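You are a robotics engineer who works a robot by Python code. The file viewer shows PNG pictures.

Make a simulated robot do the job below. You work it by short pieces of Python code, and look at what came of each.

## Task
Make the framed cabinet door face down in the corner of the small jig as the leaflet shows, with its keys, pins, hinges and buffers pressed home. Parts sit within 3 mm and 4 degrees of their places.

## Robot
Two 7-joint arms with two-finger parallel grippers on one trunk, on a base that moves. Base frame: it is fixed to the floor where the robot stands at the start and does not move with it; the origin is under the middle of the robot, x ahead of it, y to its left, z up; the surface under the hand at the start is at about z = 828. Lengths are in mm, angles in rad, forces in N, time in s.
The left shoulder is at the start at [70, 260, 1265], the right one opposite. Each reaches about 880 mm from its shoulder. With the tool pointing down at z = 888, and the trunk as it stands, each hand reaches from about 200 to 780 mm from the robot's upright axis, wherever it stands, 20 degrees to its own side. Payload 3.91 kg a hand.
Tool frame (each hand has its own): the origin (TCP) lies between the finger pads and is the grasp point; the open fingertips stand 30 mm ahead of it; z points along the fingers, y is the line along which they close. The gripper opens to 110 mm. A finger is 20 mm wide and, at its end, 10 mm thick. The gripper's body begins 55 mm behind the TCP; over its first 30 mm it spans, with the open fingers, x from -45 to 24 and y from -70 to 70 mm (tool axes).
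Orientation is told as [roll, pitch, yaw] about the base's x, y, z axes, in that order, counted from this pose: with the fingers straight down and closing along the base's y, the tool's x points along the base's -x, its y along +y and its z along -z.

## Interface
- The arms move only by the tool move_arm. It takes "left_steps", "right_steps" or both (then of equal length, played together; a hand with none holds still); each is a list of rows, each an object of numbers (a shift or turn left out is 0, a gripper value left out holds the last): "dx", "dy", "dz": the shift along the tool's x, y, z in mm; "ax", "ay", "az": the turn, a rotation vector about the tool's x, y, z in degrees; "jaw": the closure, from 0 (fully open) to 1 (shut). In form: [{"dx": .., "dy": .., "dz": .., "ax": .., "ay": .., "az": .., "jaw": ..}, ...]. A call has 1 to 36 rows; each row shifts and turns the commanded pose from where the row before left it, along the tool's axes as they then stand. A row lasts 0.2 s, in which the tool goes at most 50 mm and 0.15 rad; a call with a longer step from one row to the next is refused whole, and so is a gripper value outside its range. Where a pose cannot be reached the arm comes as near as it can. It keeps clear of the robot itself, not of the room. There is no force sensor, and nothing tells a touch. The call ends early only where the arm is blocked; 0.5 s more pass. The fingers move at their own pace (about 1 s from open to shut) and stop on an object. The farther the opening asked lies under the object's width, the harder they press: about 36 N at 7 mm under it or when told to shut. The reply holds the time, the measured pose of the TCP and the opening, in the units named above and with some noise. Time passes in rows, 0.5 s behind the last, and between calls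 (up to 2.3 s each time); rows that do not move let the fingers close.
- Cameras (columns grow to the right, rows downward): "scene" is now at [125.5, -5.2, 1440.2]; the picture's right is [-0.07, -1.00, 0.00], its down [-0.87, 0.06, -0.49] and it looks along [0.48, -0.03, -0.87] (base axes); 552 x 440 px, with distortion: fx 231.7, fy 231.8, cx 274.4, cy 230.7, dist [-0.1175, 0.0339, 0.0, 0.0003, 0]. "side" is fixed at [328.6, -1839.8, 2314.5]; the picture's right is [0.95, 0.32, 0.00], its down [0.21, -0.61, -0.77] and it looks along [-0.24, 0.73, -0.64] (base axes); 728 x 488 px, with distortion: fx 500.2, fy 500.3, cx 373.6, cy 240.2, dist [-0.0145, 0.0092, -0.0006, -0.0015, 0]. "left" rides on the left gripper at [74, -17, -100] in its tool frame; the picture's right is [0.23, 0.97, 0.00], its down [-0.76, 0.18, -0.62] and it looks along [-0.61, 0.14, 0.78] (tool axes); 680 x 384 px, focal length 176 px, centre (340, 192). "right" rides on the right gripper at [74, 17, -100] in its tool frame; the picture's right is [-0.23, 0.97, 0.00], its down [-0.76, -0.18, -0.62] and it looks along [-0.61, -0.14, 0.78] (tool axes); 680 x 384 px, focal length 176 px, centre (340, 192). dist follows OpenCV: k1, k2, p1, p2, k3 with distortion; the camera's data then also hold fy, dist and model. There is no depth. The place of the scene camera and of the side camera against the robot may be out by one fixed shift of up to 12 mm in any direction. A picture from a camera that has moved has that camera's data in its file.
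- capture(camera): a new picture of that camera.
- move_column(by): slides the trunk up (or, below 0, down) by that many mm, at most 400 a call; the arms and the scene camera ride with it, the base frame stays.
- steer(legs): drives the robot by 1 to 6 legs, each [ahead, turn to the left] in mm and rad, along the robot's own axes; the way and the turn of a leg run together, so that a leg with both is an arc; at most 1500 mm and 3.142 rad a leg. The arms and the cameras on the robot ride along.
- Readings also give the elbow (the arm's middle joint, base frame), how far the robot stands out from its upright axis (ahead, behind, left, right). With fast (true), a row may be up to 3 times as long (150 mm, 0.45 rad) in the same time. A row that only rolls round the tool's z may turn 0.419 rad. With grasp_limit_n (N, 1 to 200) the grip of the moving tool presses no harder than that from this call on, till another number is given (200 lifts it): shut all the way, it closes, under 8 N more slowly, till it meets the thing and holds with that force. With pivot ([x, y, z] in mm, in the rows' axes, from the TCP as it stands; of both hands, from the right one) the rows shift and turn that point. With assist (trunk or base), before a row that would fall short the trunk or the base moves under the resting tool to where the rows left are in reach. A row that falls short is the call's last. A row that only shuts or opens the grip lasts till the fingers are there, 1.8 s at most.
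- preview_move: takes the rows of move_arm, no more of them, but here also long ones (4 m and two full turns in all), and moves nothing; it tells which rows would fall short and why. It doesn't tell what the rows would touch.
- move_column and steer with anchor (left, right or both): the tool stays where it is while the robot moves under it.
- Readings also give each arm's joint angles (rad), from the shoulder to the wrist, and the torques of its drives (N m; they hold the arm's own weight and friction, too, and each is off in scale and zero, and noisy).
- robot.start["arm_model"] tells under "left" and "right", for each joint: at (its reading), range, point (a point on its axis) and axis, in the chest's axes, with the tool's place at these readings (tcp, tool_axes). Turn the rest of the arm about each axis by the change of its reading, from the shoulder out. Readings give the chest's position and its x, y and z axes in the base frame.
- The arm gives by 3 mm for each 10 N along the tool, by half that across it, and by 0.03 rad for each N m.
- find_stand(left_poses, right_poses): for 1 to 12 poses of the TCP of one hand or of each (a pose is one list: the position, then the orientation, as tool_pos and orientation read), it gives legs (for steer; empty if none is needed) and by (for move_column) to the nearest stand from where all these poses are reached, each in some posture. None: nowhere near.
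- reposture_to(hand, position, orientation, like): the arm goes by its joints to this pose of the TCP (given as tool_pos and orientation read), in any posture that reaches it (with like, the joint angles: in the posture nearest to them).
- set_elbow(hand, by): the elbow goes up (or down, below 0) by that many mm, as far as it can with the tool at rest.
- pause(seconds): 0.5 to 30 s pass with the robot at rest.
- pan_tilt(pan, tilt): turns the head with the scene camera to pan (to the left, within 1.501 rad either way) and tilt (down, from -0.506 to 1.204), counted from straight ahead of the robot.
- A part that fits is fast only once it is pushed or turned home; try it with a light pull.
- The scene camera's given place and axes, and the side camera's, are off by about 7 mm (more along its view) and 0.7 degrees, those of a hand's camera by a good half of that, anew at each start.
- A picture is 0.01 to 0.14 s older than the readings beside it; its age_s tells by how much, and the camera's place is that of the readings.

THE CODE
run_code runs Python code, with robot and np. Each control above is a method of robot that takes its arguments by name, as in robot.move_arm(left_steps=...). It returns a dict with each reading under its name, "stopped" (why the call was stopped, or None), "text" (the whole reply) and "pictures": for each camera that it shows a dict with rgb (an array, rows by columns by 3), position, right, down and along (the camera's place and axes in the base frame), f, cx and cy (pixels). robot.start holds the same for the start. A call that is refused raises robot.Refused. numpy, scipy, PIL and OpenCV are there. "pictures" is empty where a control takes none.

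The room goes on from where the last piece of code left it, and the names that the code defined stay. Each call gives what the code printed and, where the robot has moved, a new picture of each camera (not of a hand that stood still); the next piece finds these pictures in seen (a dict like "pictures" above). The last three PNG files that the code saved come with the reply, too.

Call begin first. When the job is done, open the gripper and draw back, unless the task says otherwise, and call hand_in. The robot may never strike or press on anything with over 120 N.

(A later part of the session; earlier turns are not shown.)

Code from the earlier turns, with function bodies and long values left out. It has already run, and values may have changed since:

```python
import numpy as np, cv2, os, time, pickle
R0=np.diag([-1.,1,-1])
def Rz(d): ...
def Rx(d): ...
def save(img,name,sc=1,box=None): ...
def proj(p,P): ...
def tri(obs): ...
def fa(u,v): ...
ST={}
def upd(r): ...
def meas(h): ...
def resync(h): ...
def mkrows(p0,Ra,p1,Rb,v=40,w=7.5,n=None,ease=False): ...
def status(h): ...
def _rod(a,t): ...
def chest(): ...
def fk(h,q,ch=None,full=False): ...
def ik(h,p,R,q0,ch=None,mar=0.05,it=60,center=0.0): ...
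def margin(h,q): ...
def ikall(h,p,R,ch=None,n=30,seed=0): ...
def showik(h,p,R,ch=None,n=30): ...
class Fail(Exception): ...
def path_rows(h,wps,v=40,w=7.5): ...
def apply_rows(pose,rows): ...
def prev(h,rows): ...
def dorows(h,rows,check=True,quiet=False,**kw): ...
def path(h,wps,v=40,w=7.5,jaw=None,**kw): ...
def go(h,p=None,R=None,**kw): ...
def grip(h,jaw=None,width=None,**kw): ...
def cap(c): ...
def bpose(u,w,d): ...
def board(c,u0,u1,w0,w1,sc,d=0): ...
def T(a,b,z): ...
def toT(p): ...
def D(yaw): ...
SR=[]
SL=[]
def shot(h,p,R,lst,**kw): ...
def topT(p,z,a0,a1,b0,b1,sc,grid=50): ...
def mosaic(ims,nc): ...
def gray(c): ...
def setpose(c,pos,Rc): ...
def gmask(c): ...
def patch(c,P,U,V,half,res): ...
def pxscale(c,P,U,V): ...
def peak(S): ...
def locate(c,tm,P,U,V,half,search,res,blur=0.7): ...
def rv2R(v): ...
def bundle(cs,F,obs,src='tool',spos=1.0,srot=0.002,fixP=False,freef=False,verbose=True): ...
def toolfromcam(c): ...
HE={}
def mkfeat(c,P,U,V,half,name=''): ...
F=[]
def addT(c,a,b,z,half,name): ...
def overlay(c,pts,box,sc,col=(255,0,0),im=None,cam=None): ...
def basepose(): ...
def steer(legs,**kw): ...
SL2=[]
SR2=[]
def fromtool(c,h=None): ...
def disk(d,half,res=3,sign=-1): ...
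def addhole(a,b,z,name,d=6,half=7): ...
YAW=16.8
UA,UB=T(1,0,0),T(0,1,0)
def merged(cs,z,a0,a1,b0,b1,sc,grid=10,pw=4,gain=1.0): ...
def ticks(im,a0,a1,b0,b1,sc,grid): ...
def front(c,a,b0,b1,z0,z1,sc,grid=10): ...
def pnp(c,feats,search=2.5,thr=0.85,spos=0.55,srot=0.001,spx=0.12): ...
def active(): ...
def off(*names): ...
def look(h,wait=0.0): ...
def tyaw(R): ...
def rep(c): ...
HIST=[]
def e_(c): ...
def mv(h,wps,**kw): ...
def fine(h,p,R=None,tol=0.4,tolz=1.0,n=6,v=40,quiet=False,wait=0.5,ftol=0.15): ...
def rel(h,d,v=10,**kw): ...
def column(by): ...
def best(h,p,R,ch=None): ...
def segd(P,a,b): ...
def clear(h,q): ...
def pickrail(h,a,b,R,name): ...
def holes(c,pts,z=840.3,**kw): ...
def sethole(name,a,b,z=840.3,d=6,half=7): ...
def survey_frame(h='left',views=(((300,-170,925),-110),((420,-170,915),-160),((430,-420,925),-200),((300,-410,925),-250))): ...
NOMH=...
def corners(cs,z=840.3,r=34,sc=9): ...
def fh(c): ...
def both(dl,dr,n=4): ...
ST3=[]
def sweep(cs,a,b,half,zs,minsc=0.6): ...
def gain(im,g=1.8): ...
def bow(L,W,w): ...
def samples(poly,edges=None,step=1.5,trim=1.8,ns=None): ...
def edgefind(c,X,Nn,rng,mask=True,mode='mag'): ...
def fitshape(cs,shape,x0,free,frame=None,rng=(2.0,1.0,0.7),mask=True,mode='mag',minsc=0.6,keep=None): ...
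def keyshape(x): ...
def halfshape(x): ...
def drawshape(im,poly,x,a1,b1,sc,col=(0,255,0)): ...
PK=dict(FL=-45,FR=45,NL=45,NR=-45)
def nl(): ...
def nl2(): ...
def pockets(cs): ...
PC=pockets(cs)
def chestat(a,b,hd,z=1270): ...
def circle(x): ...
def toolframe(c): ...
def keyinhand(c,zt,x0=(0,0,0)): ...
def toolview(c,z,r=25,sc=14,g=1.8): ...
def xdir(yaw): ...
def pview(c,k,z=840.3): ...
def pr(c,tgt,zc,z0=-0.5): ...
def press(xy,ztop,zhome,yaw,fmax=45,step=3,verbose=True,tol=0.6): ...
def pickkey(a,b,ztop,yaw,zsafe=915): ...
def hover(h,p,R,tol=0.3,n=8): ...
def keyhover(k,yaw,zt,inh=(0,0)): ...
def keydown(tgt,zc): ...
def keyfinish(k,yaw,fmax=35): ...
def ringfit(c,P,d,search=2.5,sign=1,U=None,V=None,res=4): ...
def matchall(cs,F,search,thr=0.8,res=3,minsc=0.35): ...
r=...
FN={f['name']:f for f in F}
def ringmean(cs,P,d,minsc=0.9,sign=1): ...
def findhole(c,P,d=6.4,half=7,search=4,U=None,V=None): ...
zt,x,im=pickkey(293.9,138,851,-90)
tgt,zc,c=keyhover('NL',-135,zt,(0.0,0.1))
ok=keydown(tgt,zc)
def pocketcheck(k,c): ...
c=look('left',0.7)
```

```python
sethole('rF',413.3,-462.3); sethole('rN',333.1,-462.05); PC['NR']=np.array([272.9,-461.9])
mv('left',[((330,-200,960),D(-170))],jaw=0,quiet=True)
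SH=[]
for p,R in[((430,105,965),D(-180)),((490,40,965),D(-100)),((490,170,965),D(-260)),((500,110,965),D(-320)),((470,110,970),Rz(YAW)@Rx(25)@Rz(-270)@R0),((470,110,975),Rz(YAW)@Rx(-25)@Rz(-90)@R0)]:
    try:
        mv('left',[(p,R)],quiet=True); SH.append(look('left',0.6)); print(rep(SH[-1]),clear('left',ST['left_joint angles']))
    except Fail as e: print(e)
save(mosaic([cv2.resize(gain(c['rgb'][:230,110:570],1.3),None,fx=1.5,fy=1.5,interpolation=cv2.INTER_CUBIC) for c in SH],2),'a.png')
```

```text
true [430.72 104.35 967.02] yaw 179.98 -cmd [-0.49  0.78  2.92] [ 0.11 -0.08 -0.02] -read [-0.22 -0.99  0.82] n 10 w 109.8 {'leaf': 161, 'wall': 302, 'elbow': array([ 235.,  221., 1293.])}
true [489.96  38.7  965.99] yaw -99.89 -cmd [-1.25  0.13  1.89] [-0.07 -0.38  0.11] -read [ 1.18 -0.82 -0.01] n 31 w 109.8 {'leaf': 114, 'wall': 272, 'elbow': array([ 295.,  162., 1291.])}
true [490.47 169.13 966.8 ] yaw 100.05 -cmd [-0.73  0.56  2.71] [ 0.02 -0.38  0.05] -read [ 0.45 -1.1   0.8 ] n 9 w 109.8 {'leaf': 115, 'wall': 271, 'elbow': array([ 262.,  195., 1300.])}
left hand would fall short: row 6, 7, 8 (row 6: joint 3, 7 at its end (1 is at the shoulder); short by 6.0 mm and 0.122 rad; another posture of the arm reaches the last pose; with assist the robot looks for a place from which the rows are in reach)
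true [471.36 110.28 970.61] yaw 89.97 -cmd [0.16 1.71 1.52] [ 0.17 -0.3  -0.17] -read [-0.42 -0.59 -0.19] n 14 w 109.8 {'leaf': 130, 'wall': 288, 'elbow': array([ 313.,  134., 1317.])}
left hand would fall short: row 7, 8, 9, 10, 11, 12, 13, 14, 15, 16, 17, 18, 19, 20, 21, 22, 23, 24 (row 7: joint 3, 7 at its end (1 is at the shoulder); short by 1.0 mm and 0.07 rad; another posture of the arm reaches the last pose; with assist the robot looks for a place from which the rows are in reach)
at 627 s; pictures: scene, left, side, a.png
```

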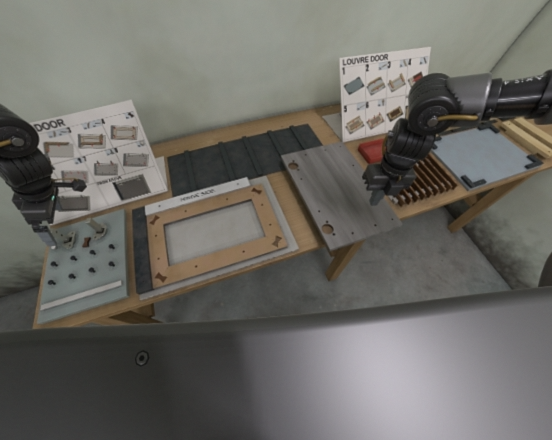

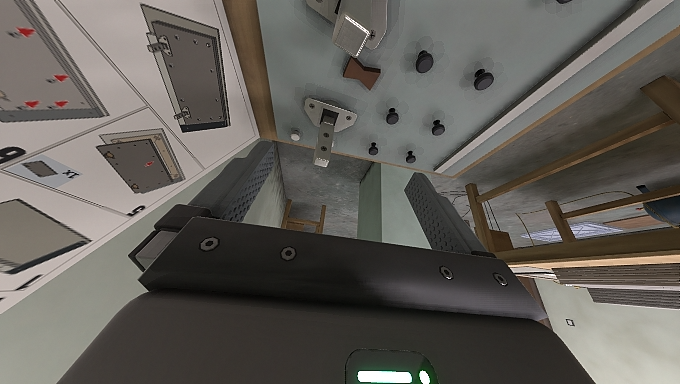

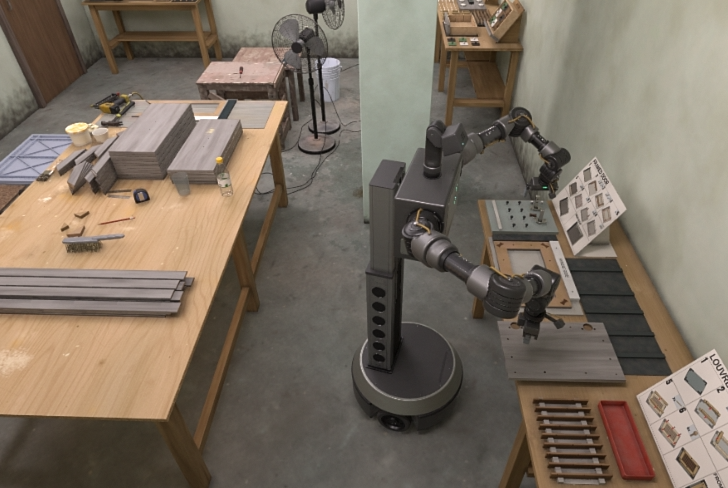

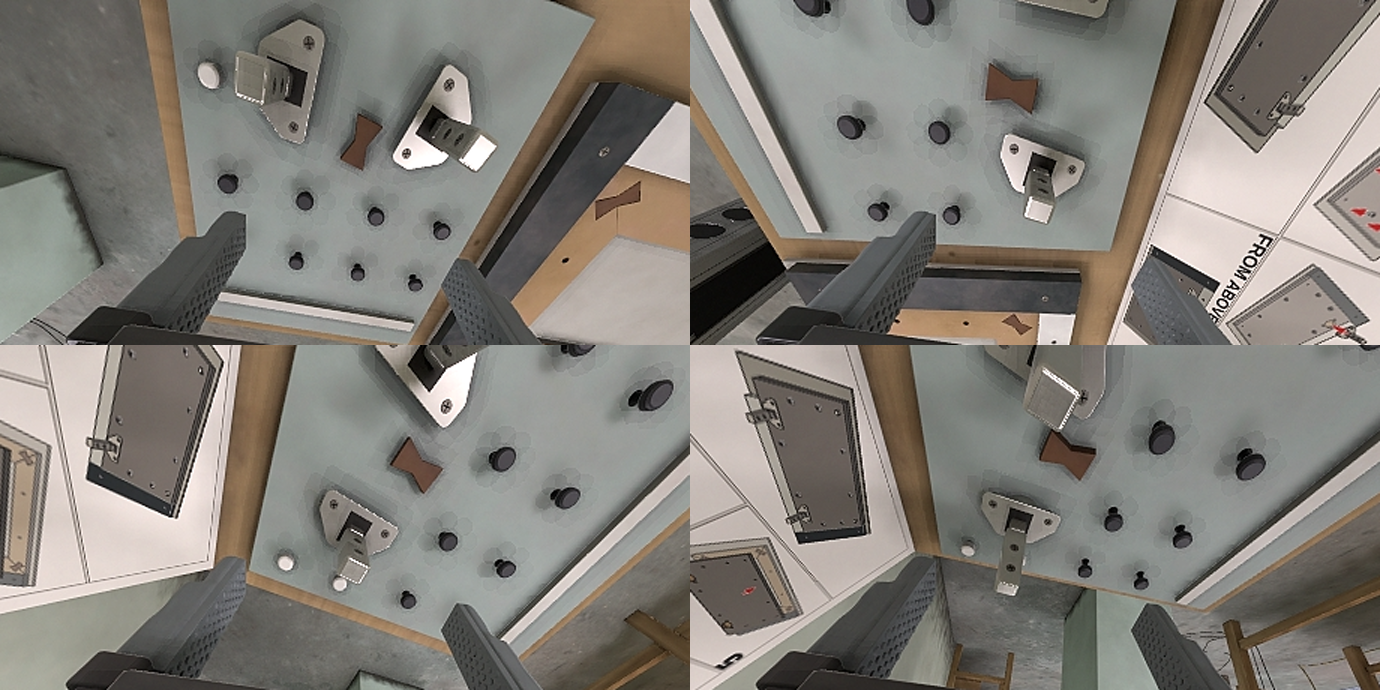

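```python
HV=SH+[SL[0],SL[2],SL[3],SL[4],SL[5],SL[6],ST3[5]]
def m2(u,v,i): return (110+(u-690*(i%2)+.5)/1.5-.5,(v-345*(i//2)+.5)/1.5-.5)
X1=tri([(SH[0],m2(250,78,0)),(SH[2],m2(350,574,2)),(SH[3],m2(1008,589,3))]); X2=tri([(SH[0],m2(479,152,0)),(SH[1],m2(1038,211,1)),(SH[3],m2(1053,396,3))])
print(toT(X1[0]),X1[1],toT(X2[0]),X2[1])
z=(X1[0][2]+X2[0][2])/2
save(np.vstack([np.hstack([gain(topT(c,z,465,515,b-25,b+25,6,10),1.3) for c in cs_]) for b,cs_ in((168,[SH[0],SH[2],SL[4],SL[5]]),(50,[SH[0],SH[1],SL[2],ST3[5]]))]),'a.png')
save(np.hstack([merged(HV,848.7,445,535,130,200,9,pw=2,gain=1.3),merged(HV,848.7,445,535,20,90,9,pw=2,gain=1.3)]),'b.png')
```

```text
[491.334 166.898 911.4  ] [array([-2.1,  0.5]), array([ 1.4, -1.1]), array([-1.3, -0.2])] [487.556  51.102 911.045] [array([-0.4,  0.3]), array([0. , 0.2]), array([-0.4, -0.1])]
at 627 s; pictures: a.png, b.png
```

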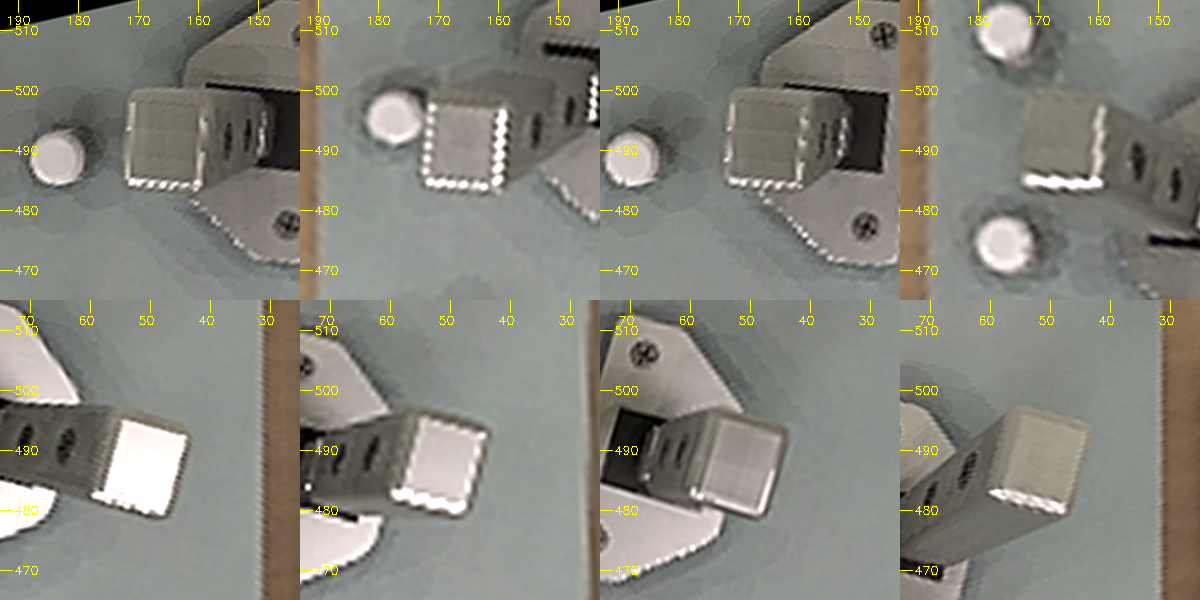

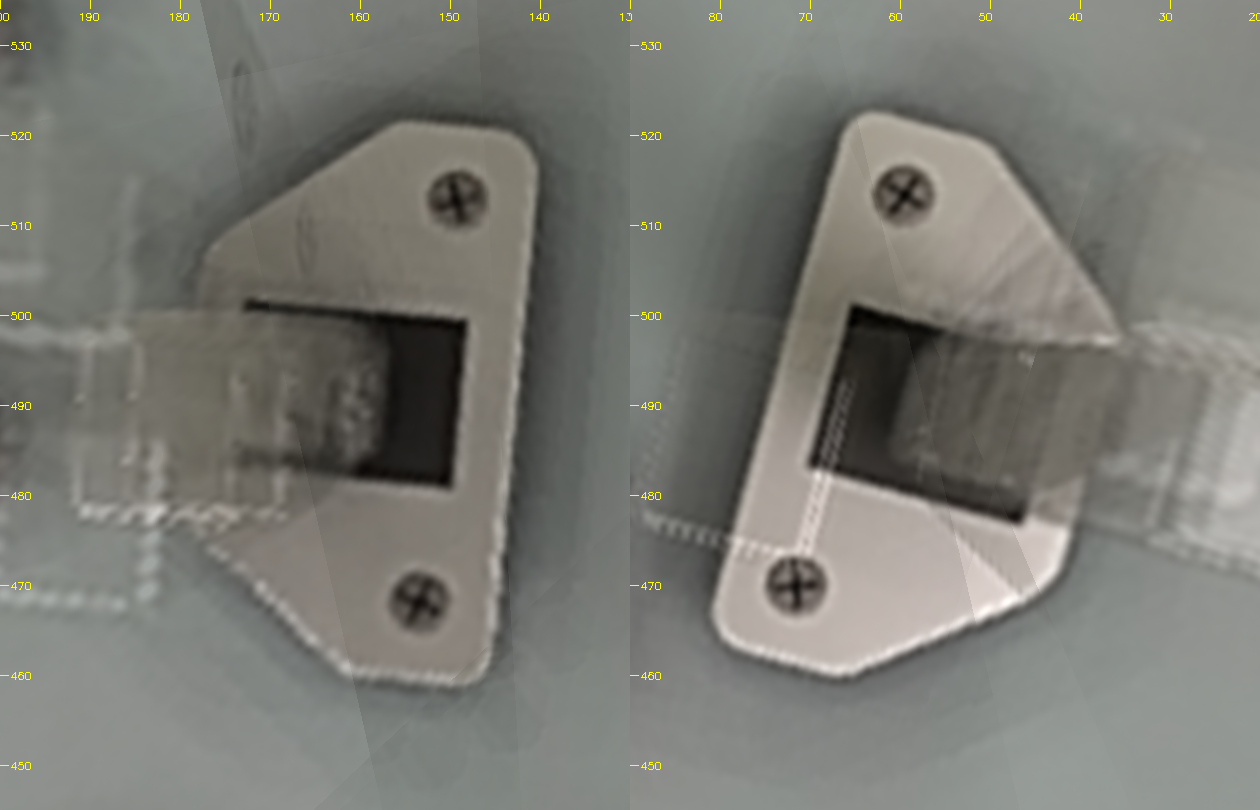

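```python
off('key0')
mv('left',[((467.8,105.3,965),D(-230)),((467.8,105.3,955),D(-191))],jaw=1-23/110,quiet=True)
grip('left',width=23)
fine('left',(467.8,105.3,920),D(-191),tol=0.9,ftol=0.6,v=15,n=3)
fine('left',(467.8,105.3,886),D(-191),tol=0.6,ftol=0.6,v=10,n=4)
c=fine('left',(467.8,105.3,870.2),D(-191),tol=0.9,ftol=0.6,v=5,tolz=0.45,n=4)
grip('left',1.0,quiet=True); c=look('left',0.5); zt=844-c['true'][0][2]
rel('left',(0,0,14),v=5); rel('left',(0,0,70),v=15); c=look('left',0.5)
x,i=keyinhand(c,zt); print('zt',zt,x[:4],i,c['w']); im=drawshape(toolview(c,zt),bow(*x[4:7]),x,25,25,14)
mv('left',[((380,-100,955),D(-200)),((300,-400,915),D(-225))],quiet=True)
tgt,zc,c=keyhover('NR',-225,zt,(0.0,0.1))
ok=keydown(tgt,zc); print(ok)
save(np.hstack([im,pview(HIST[-1],'NR')]),'a.png')
```

```text
left t=630.3 pos [418.7 236.5 957. ] ori [  -0.1    0.1 -174.1] w 23.0 err [-0.3  1.5  2.9] rot [ 0.1 -0.1  0.1] q [1.799, 1.171, -2.072, 1.536, -1.283, 0.096, -1.141]
left fine 1 err [ 0.26 -0.17 -0.57] true [468.06 105.13 919.43] yaw 168.86 -cmd [0.28 0.63 0.92] [-0.02 -0.08 -0.28] -read [ 0.22 -0.66  0.13] n 11 w 23.0
left fine 1 err [-0.24 -0.2   0.46] true [467.56 105.1  886.46] yaw 168.84 -cmd [-0.82  1.35  1.83] [-0.02 -0.11 -0.27] -read [ 0.64 -0.04 -0.44] n 6 w 23.0
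left fine 2 err [-0.43  0.2  -0.07] true [467.37 105.5  870.13] yaw 169.36 -cmd [0.08 1.79 1.25] [-0.05 -0.13  0.1 ] -read [-0.17  0.34  0.13] n 6 w 23.0
zt -25.86462562003294 [ -0.715  -0.523 -25.865   0.215] {'n': 24, 'views': 1, 'mad': 0.22} 14.9
true [ 252.96 -441.94  889.92] yaw 135.05 -cmd [1.35 0.54 1.16] [-0.12 -0.09  0.05] -read [-0.02 -0.37 -0.58] n 3 w 14.9 ['lN', 'rN', 'nR']
NR pocket [ 272.821 -462.089] before [ 272.9 -461.9] gap/offset [0.054 0.365]
hover 2 [-0.12 -0.18  0.26] n 3
xy [-0.06  0.26] depth 1.40 force~1 N w 14.9 n 3 tq [18.84, -3.03, 8.45, -0.29]
xy [0.03 0.18] depth 1.90 force~4 N w 14.9 n 2 tq [18.56, -2.7, 8.34, -0.49]
xy [-0.41  0.7 ] depth 3.82 force~2 N w 14.9 n 2 tq [17.98, -3.64, 8.49, 0.17]
True
at 659 s; pictures: scene, left, side, a.png
```

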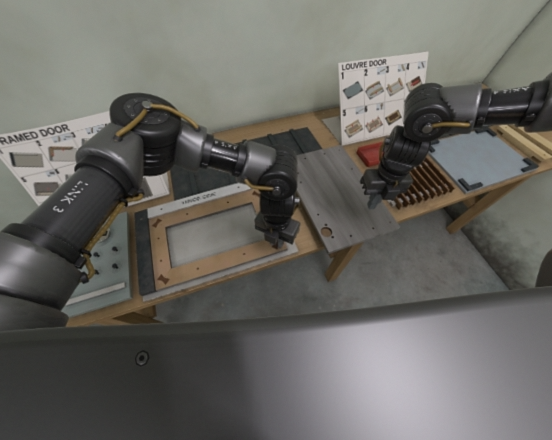

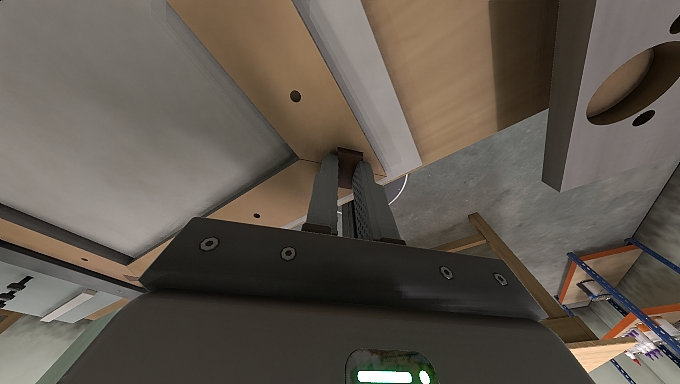

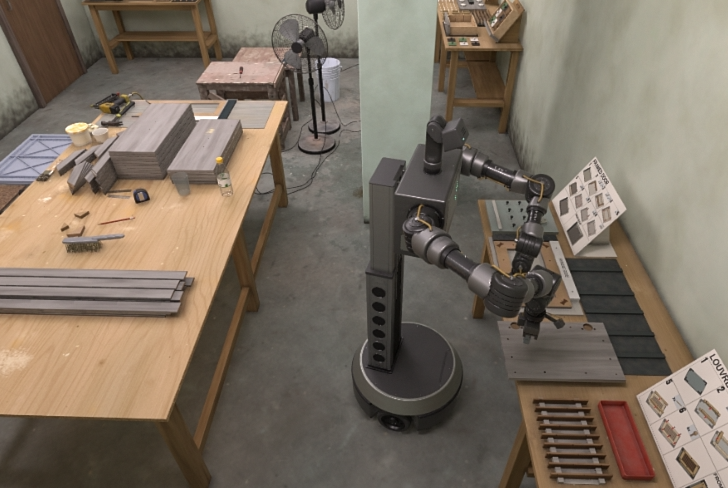

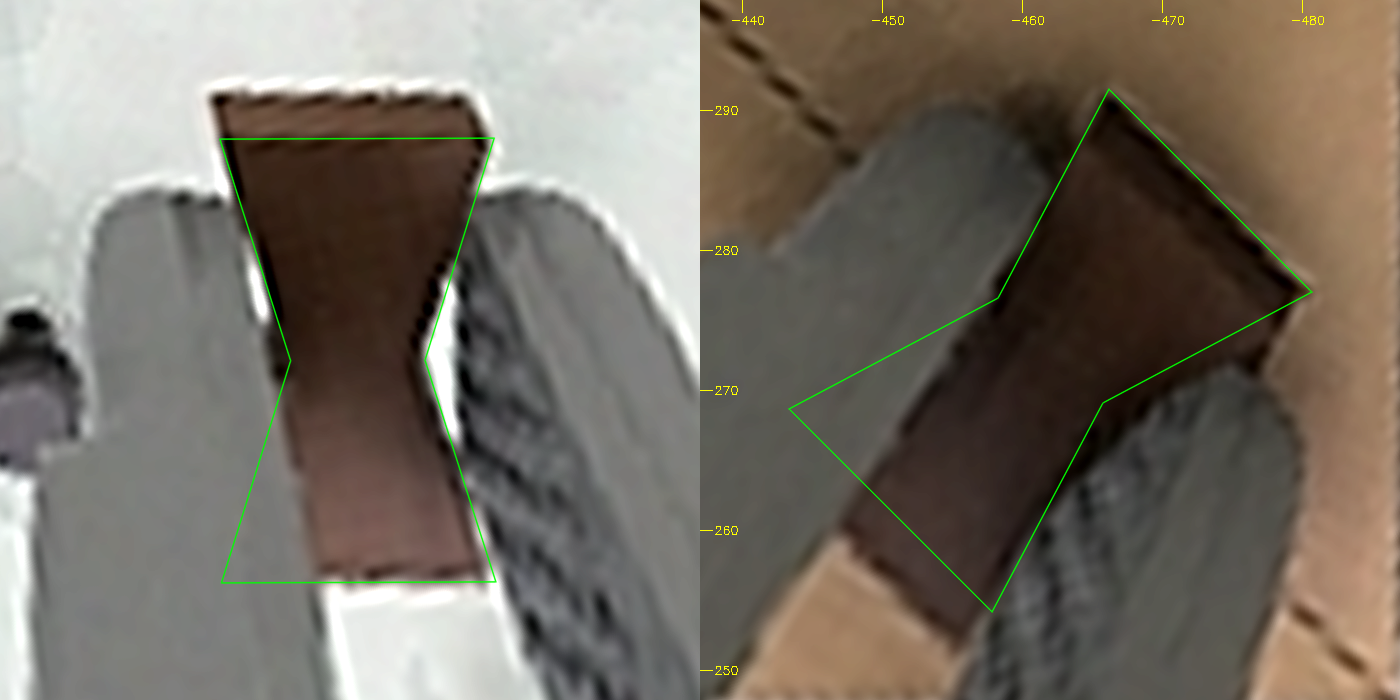

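```python
save(keyfinish('NR',-225),'a.png')
rel('left',(0,0,25),v=15)
cs=survey_frame(views=(((310,-405,910),-250),((425,-415,905),-200),((425,-170,905),-160),((315,-175,910),-110)))
for c in cs: print(c['nobs'],fh(c))
save(corners(cs),'b.png')
```

```text
press (height over home, N): [(3.4, -1), (2.26, 2), (-0.01, 1), (-0.28, 6), (-0.29, 13), (-0.29, 20), (-0.31, 26), (-0.41, 33), (-0.35, 39)] xy [ 0.14 -0.08] n 2
[ 272.534 -461.901  840.3    -44.145] [ 272.651 -462.094  840.3    -44.766]
[ 272.596 -461.811  840.3    -44.007] [ 272.749 -461.947  840.3    -44.931]
6 {'fL': (474.0, -220.79), 'fR': (473.85, -359.93), 'rN': (333.13, -462.05)}
12 {'fL': (473.96, -220.22), 'fR': (473.79, -360.04), 'lF': (414.1, -117.76), 'lN': (334.39, -117.69), 'rF': (412.81, -462.3)}
11 {'fL': (473.94, -220.16), 'fR': (473.75, -359.59), 'lF': (413.89, -117.83), 'lN': (334.02, -117.66), 'rF': (412.59, -461.52)}
8 {'fL': (473.75, -220.11), 'fR': (473.4, -359.78), 'lF': (413.9, -117.8), 'lN': (333.96, -117.64), 'nL': (272.84, -219.86)}
at 687 s; pictures: scene, left, side, a.png, b.png
```

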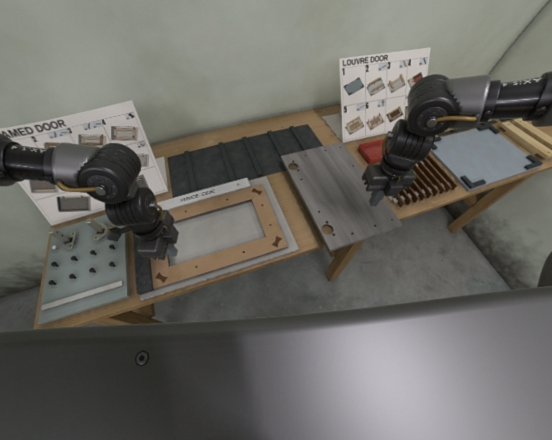

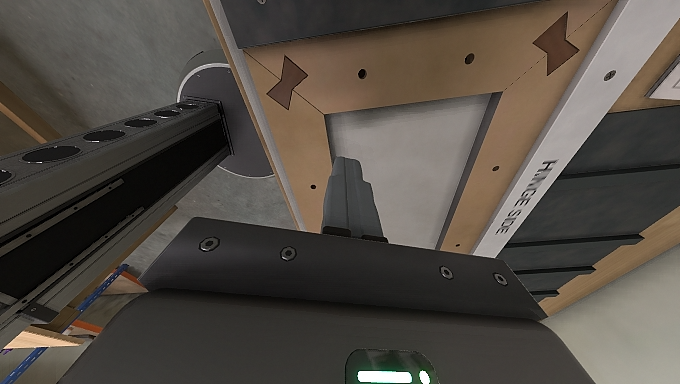

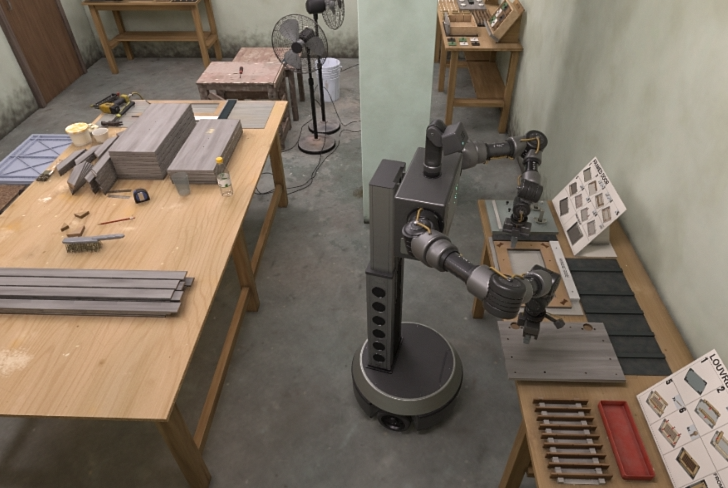

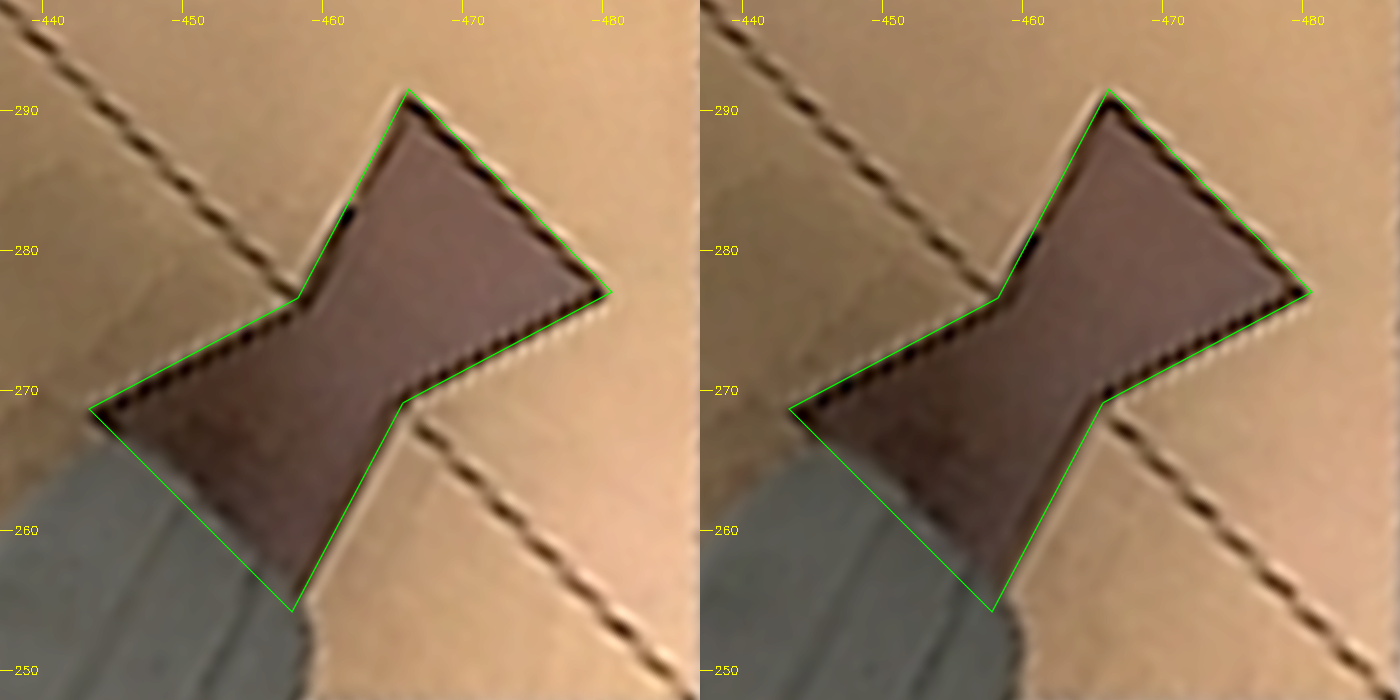

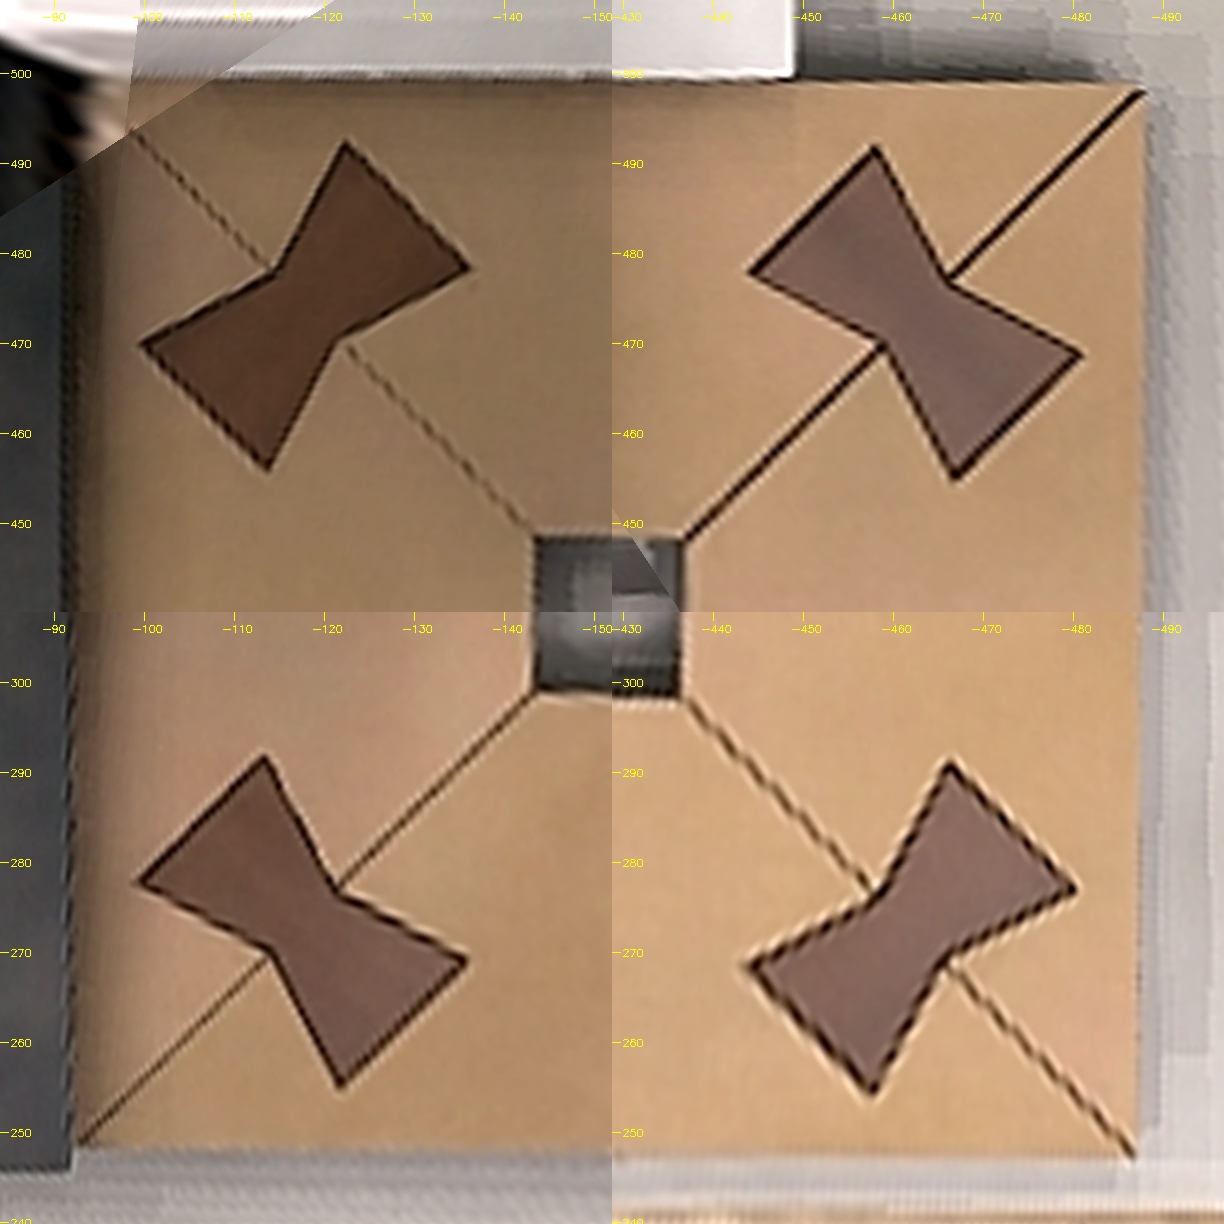

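```python
mv('left',[((290,-400,905),D(-225))],quiet=True)
press((273,-420),841,840.3,-225,fmax=18,step=2)
press((272.8,-462),841,840.3,-225,fmax=18,step=2)
mv('left',[((250,-430,900),D(-250)),((230,-420,895),D(-270))],quiet=True)
c=fine('left',(231,-420,863),D(-270),tol=1,ftol=0.6,v=10,n=3); print(fh(c))
for a in(237.5,239,240.5,242):
    mv('left',[((a,-420,863),None)],v=2,quiet=True); c=look('left',0.5); print(rep(c),fh(c),c.get('seen'))
rel('left',(-10,0,0)); rel('left',(0,0,45),v=15)
off('rF','rN','nR','nL')
cs=survey_frame(views=(((310,-405,910),-250),((425,-415,905),-200),((425,-170,905),-160),((315,-175,910),-110)))
for c in cs: print(c['nobs'],fh(c))
save(corners(cs),'b.png')
```

```text
press (height over home, N): [(1.28, -1), (-0.32, 0), (-0.56, 6), (-0.56, 13), (-0.54, 20)] xy [-0.2  0. ] n 3
press (height over home, N): [(1.84, -2), (0.26, 0), (-0.4, 4), (-0.48, 11), (-0.53, 17), (-0.5, 24)] xy [ 0.36 -0.2 ] n 2
left fine 1 err [ 0.07 -0.3  -0.16] true [ 231.07 -420.3   862.84] yaw 90.20 -cmd [0.8  1.22 0.71] [-0.01 -0.41  0.33] -read [0.52 0.39 0.44] n 6 w 0.0
{'fL': (473.98, -220.56), 'fR': (473.76, -360.08), 'rN': (333.04, -462.15), 'nR': (273.17, -360.21)}
true [ 237.82 -419.82  863.4 ] yaw 89.72 -cmd [1.11 1.4  1.11] [-0.04 -0.36 -0.15] -read [ 1.56  0.3  -0.1 ] n 6 w 0.0 {'fL': (473.81, -220.99), 'fR': (473.79, -360.03), 'rN': (333.05, -462.23), 'nR': (273.18, -360.16)} ['lf', 'txt', 'txt', 'fR', 'rN', 'nR']
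true [ 238.21 -420.11  863.55] yaw 89.68 -cmd [0.01 1.11 1.25] [-0.08 -0.35 -0.19] -read [ 0.37  1.32 -0.55] n 5 w 0.0 {'fL': (473.91, -220.7), 'fR': (474.17, -359.83), 'rF': (413.23, -462.37), 'rN': (333.15, -462.24), 'nR': (273.21, -359.94)} ['lf', 'fR', 'rF', 'rN', 'nR']
true [ 238.47 -420.16  863.58] yaw 89.58 -cmd [-1.24  1.06  1.29] [-0.1  -0.3  -0.29] -read [-1.28  0.18 -0.12] n 6 w 0.0 {'fL': (473.56, -220.77), 'fR': (473.54, -360.22), 'rN': (333.12, -462.83), 'nR': (273.26, -359.92)} ['lf', 'txt', 'txt', 'fR', 'rN', 'nR']
true [ 238.55 -420.43  863.9 ] yaw 89.53 -cmd [-2.66  0.78  1.6 ] [-0.16 -0.17 -0.34] -read [-0.7   0.17 -0.3 ] n 6 w 0.0 {'fL': (473.38, -220.94), 'fR': (473.6, -360.29), 'rN': (333.12, -463.28), 'nR': (273.2, -359.98)} ['lf', 'txt', 'txt', 'fR', 'rN', 'nR']
4 {'fL': (474.11, -220.62), 'fR': (473.83, -360.19), 'rN': (334.66, -462.93)}
11 {'fL': (474.09, -220.21), 'fR': (473.99, -360.01), 'lF': (414.13, -117.68), 'lN': (334.31, -117.52), 'rF': (414.49, -462.8)}
11 {'fL': (474.0, -220.14), 'fR': (474.0, -359.74), 'lF': (414.0, -117.76), 'lN': (334.08, -117.56), 'rF': (414.25, -462.97)}
8 {'fL': (473.85, -220.07), 'lF': (413.9, -117.76), 'lN': (333.95, -117.66), 'nL': (273.79, -220.14)}
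at 732 s; pictures: scene, side, b.png
```

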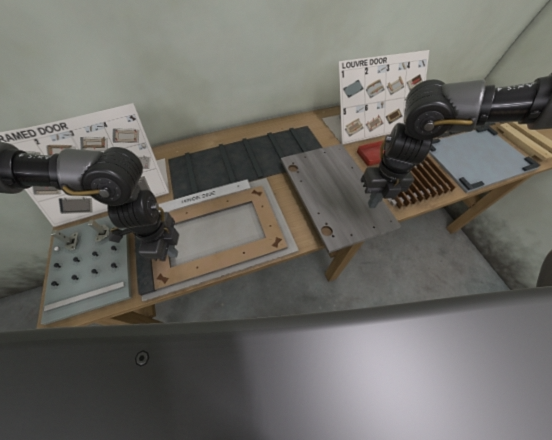

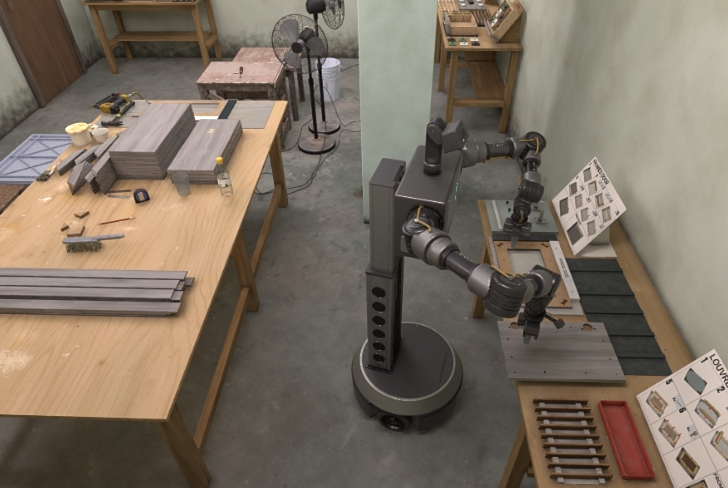

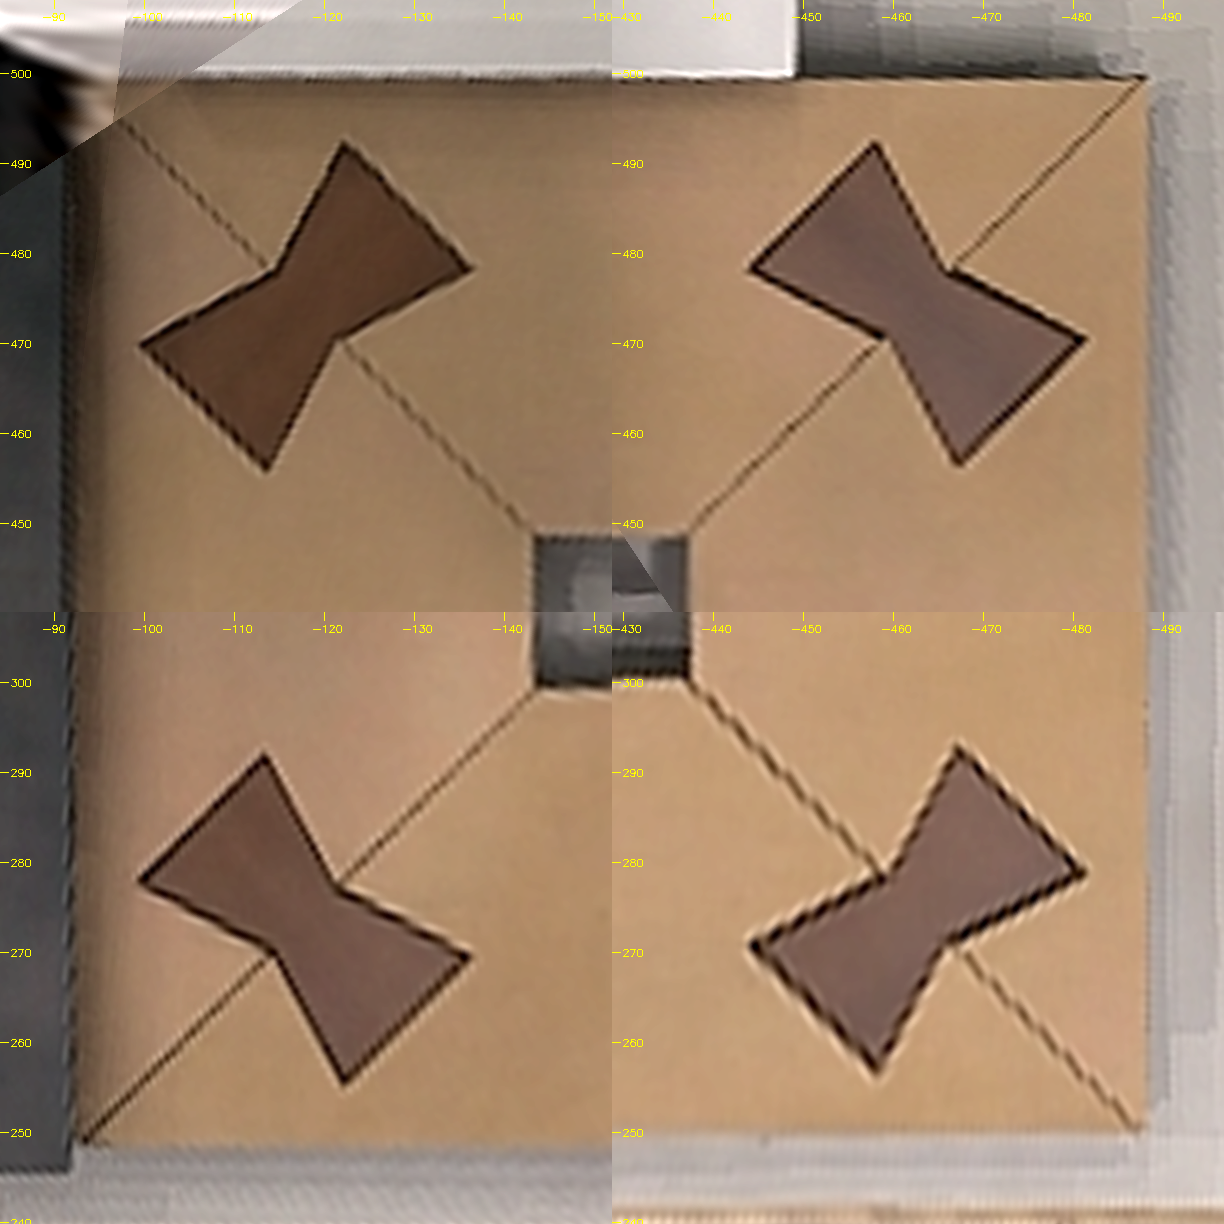

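```python
c=[h for h in HIST if abs(h['t']-611)<0.7][-1]; print(c['t'],toT(c['position']))
ims=[gain(topT(c,z,255,291,-480,-444,9,0),1.6) for z in(840.0,834,832,830)]
for im in ims: drawshape(im,bow(32.3,20.5,10.6),np.array([272.8,-461.8,0,-45]),291,-444,9); cv2.line(im,(0,0+int(0.4*9)),(324-int(0.4*9),324),(0,255,255),1)
save(np.hstack(ims),'a.png')
```

```text
611.1 [ 357.588 -475.841  998.253]
at 732 s; pictures: a.png
```

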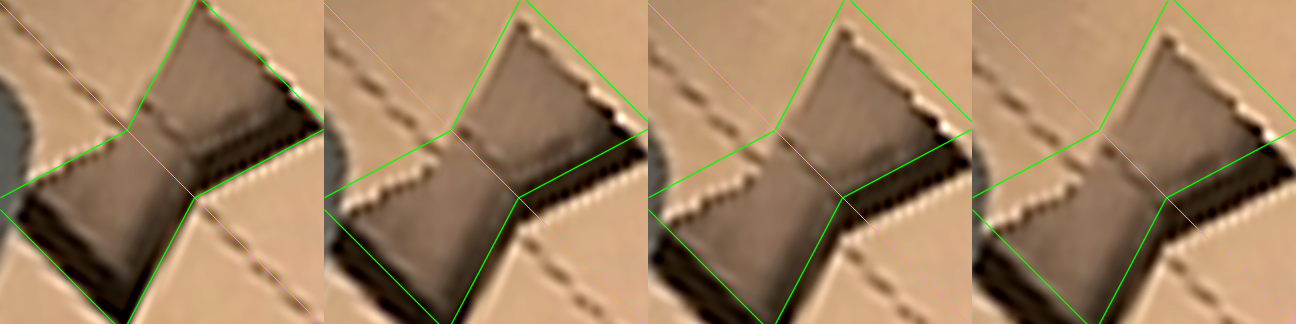

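```python
mv('left',[((330,-80,950),D(-150))],quiet=True)
SP=[]
for p,y in[((260,-770,935),-180),((270,-700,935),-270),((400,-700,940),-270),((480,-760,940),-200),((500,-680,935),-150),((420,-720,940),-90),((270,-720,935),-100),((230,-650,935),-170),((350,-720,990),-180)]:
    try:
        mv('right',[(p,D(y))],quiet=True); SP.append(look('right',0.6)); print(rep(SP[-1]))
    except Fail as e: print(e)
PF=[f for f in F if f['name'].startswith('p_')]
allp=SP+SR2+SR[:5]+SL2
HE0=dict(HE)
Fs=[f for f in F if f['name'].startswith(('p_','wscrew','txt','bscrew'))]
obs=matchall(allp,Fs,3,thr=0.85); e=bundle(allp,Fs,obs,spos=0.55,srot=0.001); print(HE0); HE.update(HE0)
for f in Fs: print(f['name'],np.round(toT(f['P']),2),f['n'])
```

```text
true [ 259.25 -769.12  938.43] yaw 179.67 -cmd [-2.53  0.76  2.65] [ 0.1  -0.05 -0.33] -read [1.13 0.32 0.23] n 6 w 0.1
true [ 269.97 -699.45  938.21] yaw 89.92 -cmd [-1.81  0.44  2.44] [-0.13 -0.11 -0.08] -read [-0.19  0.72 -0.89] n 6 w 0.1
true [ 398.81 -700.19  943.26] yaw 89.92 -cmd [-2.97 -0.31  2.48] [-0.08 -0.21 -0.08] -read [-0.82 -0.52 -1.04] n 10 w 0.1
true [ 479.15 -760.25  943.25] yaw 159.97 -cmd [-2.63 -0.37  2.47] [ 0.03 -0.43 -0.03] -read [ 0.48 -0.26 -0.95] n 7 w 0.1
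true [ 499.69 -679.38  938.37] yaw -150.16 -cmd [-2.09  0.51  2.6 ] [ 0.03  0.07 -0.16] -read [-0.27 -0.29 -1.03] n 7 w 0.1
true [ 419.68 -718.59  943.26] yaw -90.15 -cmd [-2.1   1.29  2.48] [-0.1  -0.25 -0.15] -read [0.46 0.25 0.96] n 10 w 0.1
true [ 271.97 -716.68  938.35] yaw -99.97 -cmd [0.19 3.2  2.58] [-0.11 -0.12  0.03] -read [-0.75 -0.08  0.05] n 6 w 0.1
true [ 229.3  -648.48  937.21] yaw -170.18 -cmd [-2.48  1.4   1.43] [ 0.02 -0.08 -0.18] -read [ 0.71  0.48 -1.29] n 7 w 0.1
true [ 347.81 -718.02  992.76] yaw -179.88 -cmd [-3.96  1.87  1.98] [ 0.01 -0.4   0.12] -read [ 0.42  0.35 -0.24] n 7 w 0.1
left t [ 69.784 -20.008 -94.434] rv [-32.381 -25.508  74.049] f 175.80000095952195 sd [0.536 0.366 0.871 0.25  0.482 0.177 0.001]
right t [ 74.921  21.324 -99.787] rv [-27.873 -34.301  98.732] f 175.80000802282453 sd [0.219 0.188 0.768 0.101 0.155 0.122 0.001]
obs 195 median px 0.07964622001052914 inl 1.0
{'right': (array([ 74.495,  21.407, -99.082]), array([[-0.225, -0.761, -0.609],
       [ 0.974, -0.18 , -0.135],
       [-0.007, -0.624,  0.782]])), 'left': (array([ 69.669, -20.643, -93.326]), array([[ 0.225, -0.766, -0.603],
       [ 0.974,  0.173,  0.143],
       [-0.005, -0.62 ,  0.785]]))}
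bscrewfar [503.13 -71.08 847.49] 2
wscrewL [ 519.73 -140.41  847.01] 10
wscrewR [ 519.51 -410.42  846.98] 12
txt [ 519.8  -229.95  847.46] 7
txt [ 519.55 -254.92  847.46] 9
txt [ 519.3  -279.9   847.42] 12
txt [ 518.94 -310.01  847.32] 9
p_cF [ 453.11 -614.9   865.87] 11
p_cN [ 312.87 -614.69  865.66] 10
p_F1 [ 555.53 -675.52  866.02] 11
p_F2 [ 555.42 -755.51  866.  ] 8
p_oF [ 452.83 -815.96  865.86] 8
p_oN [ 312.52 -816.35  865.53] 6
p_N1 [ 210.12 -675.    865.65] 9
p_N2 [ 210.02 -755.08  865.82] 6
p_bF [ 554.83 -819.44  866.05] 8
p_bN [ 210.37 -819.44  865.77] 5
p_dF1 [ 540.62 -621.47  865.97] 14
p_dF2 [ 495.58 -621.52  865.87] 13
p_dN1 [ 270.36 -621.11  865.67] 12
p_dN2 [ 225.26 -621.06  865.69] 11
bscrewnear [272.53 -69.26 845.02] 2
at 756 s; pictures: scene, right, left, side
```

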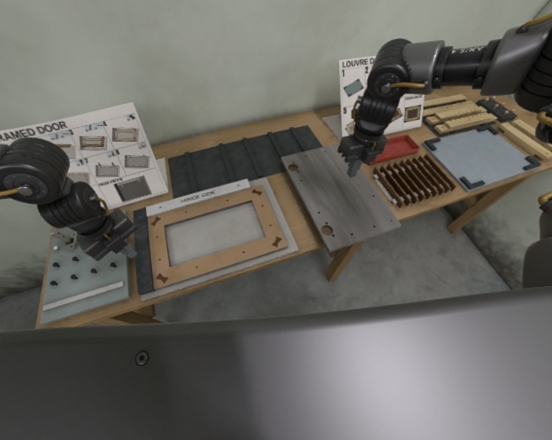

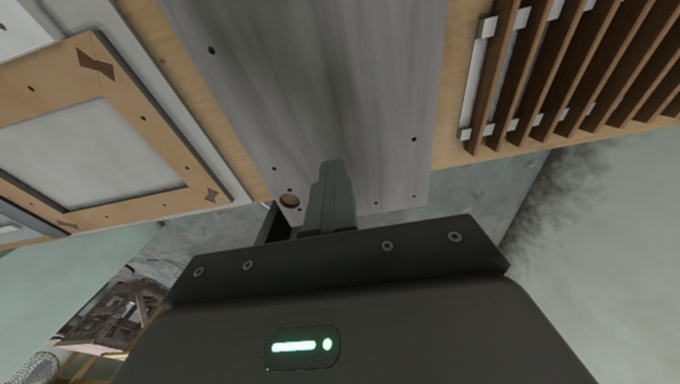

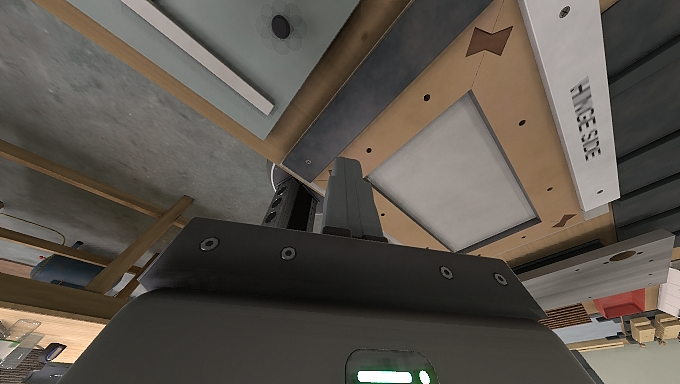

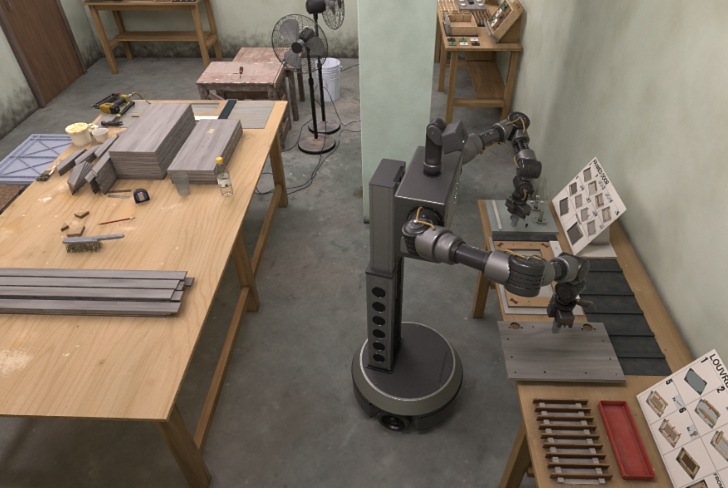

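```python
FN={f['name']:f for f in F}
FN['bscrewfar']['P']=T(503.29,-71.07,846.36); FN['wscrewL']['P']=T(519.66,-140.5,846.36); FN['wscrewR']['P']=T(519.5,-410.25,846.27); FN['bscrewnear']['P']=T(273.65,-70.3,846.285)
for f,p in zip([f for f in F if f['name']=='txt'],[(519.77,-229.96,846.72),(519.52,-254.85,846.75),(519.27,-279.79,846.72),(518.89,-309.87,846.61)]): f['P']=T(*p)
PH={f['name']:toT(f['P']) for f in PF}
for f in PF: p=toT(f['P']); f['P']=T(382.8+(p[0]-382.8)*0.9987,-715.4+(p[1]+715.4)*0.9987,864.85)
NOMH=dict(fL=(474.05,-220.2),fR=(474.05,-360.2),lF=(413.55,-117.7),lN=(333.55,-117.7),rF=(413.55,-462.7),rN=(333.55,-462.7),nL=(273.05,-220.2),nR=(273.05,-360.2))
mv('right',[((350,-720,990),D(-180))],quiet=True)
mv('left',[((330,-300,910),D(-110)),((320,-330,890),D(-90))],quiet=True)
c=fine('left',(316,-330,863),D(-90),tol=1,ftol=0.6,v=10,n=3); print(fh(c),c['seen'])
def imghole(c,P):
    return np.round(toT(findhole(c,P)[0])[:2],2)
for i in range(16):
    rel('left',(-3.5 if i==0 else -0.45,0,0),v=2,check=False); c=look('left',0.5); x=fh(c); print(np.round(toT(c['true'][0]),2),c['nobs'],x)
    if toT(c['true'][0])[0]<308.1: break
rel('left',(8,0,0)); rel('left',(0,0,45),v=15)
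cs=survey_frame(views=(((315,-175,910),-110),((425,-170,905),-160),((425,-415,905),-200),((310,-405,910),-250),((250,-290,915),-180)))
for c in cs: print(c['nobs'],fh(c))
```

```text
left fine 0 err [ 0.15  0.1  -0.49] true [ 316.15 -329.9   862.51] yaw -90.09 -cmd [0.95 1.32 0.22] [ 0.03 -0.02 -0.09] -read [ 0.29  0.91 -0.59] n 3 w 0.0
{'fR': (473.93, -360.0), 'nR': (274.48, -360.14)} ['txt', 'txt', 'fR']
[ 311.98 -329.79  862.9 ] 2 {'fR': (473.89, -359.93), 'nR': (274.52, -360.14)}
[ 311.87 -329.78  862.92] 2 {'fR': (473.87, -359.89), 'nR': (274.47, -360.14)}
[ 311.41 -329.69  863.79] 2 {'fR': (474.1, -360.08), 'nR': (274.69, -360.19)}
[ 311.19 -329.62  863.81] 2 {'fR': (474.04, -360.07), 'nR': (274.54, -360.19)}
[ 310.54 -329.49  863.6 ] 2 {'fR': (473.95, -359.99), 'nR': (274.75, -360.3)}
[ 310.43 -329.44  863.72] 2 {'fR': (473.93, -360.01), 'nR': (274.6, -360.33)}
[ 308.69 -328.65  862.3 ] 0 {'fR': (471.3, -358.59), 'nR': (273.76, -358.57)}
[ 308.78 -328.68  862.3 ] 0 {'fR': (471.22, -358.57), 'nR': (273.85, -358.57)}
[ 309.12 -329.07  863.48] 2 {'fR': (473.95, -360.18), 'nR': (274.38, -360.24)}
[ 307.97 -328.7   863.85] 1 {'fR': (474.2, -360.21), 'nR': (273.14, -360.34)}
7 {'fL': (473.9, -220.14), 'fR': (473.59, -360.25), 'lF': (413.87, -117.71), 'lN': (334.0, -117.66)}
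11 {'fL': (473.95, -220.06), 'fR': (474.13, -359.69), 'lF': (413.82, -117.75), 'lN': (333.97, -117.68), 'rF': (414.55, -462.14)}
11 {'fL': (474.04, -220.21), 'fR': (473.95, -360.09), 'lF': (414.05, -117.71), 'lN': (334.29, -117.68), 'rF': (414.21, -462.8)}
6 {'fL': (474.09, -220.44), 'fR': (473.91, -360.22), 'rN': (334.21, -463.08)}
3 {'rN': (334.13, -462.68), 'nL': (273.72, -220.18), 'nR': (273.52, -359.71)}
at 786 s; pictures: scene, left, side
```

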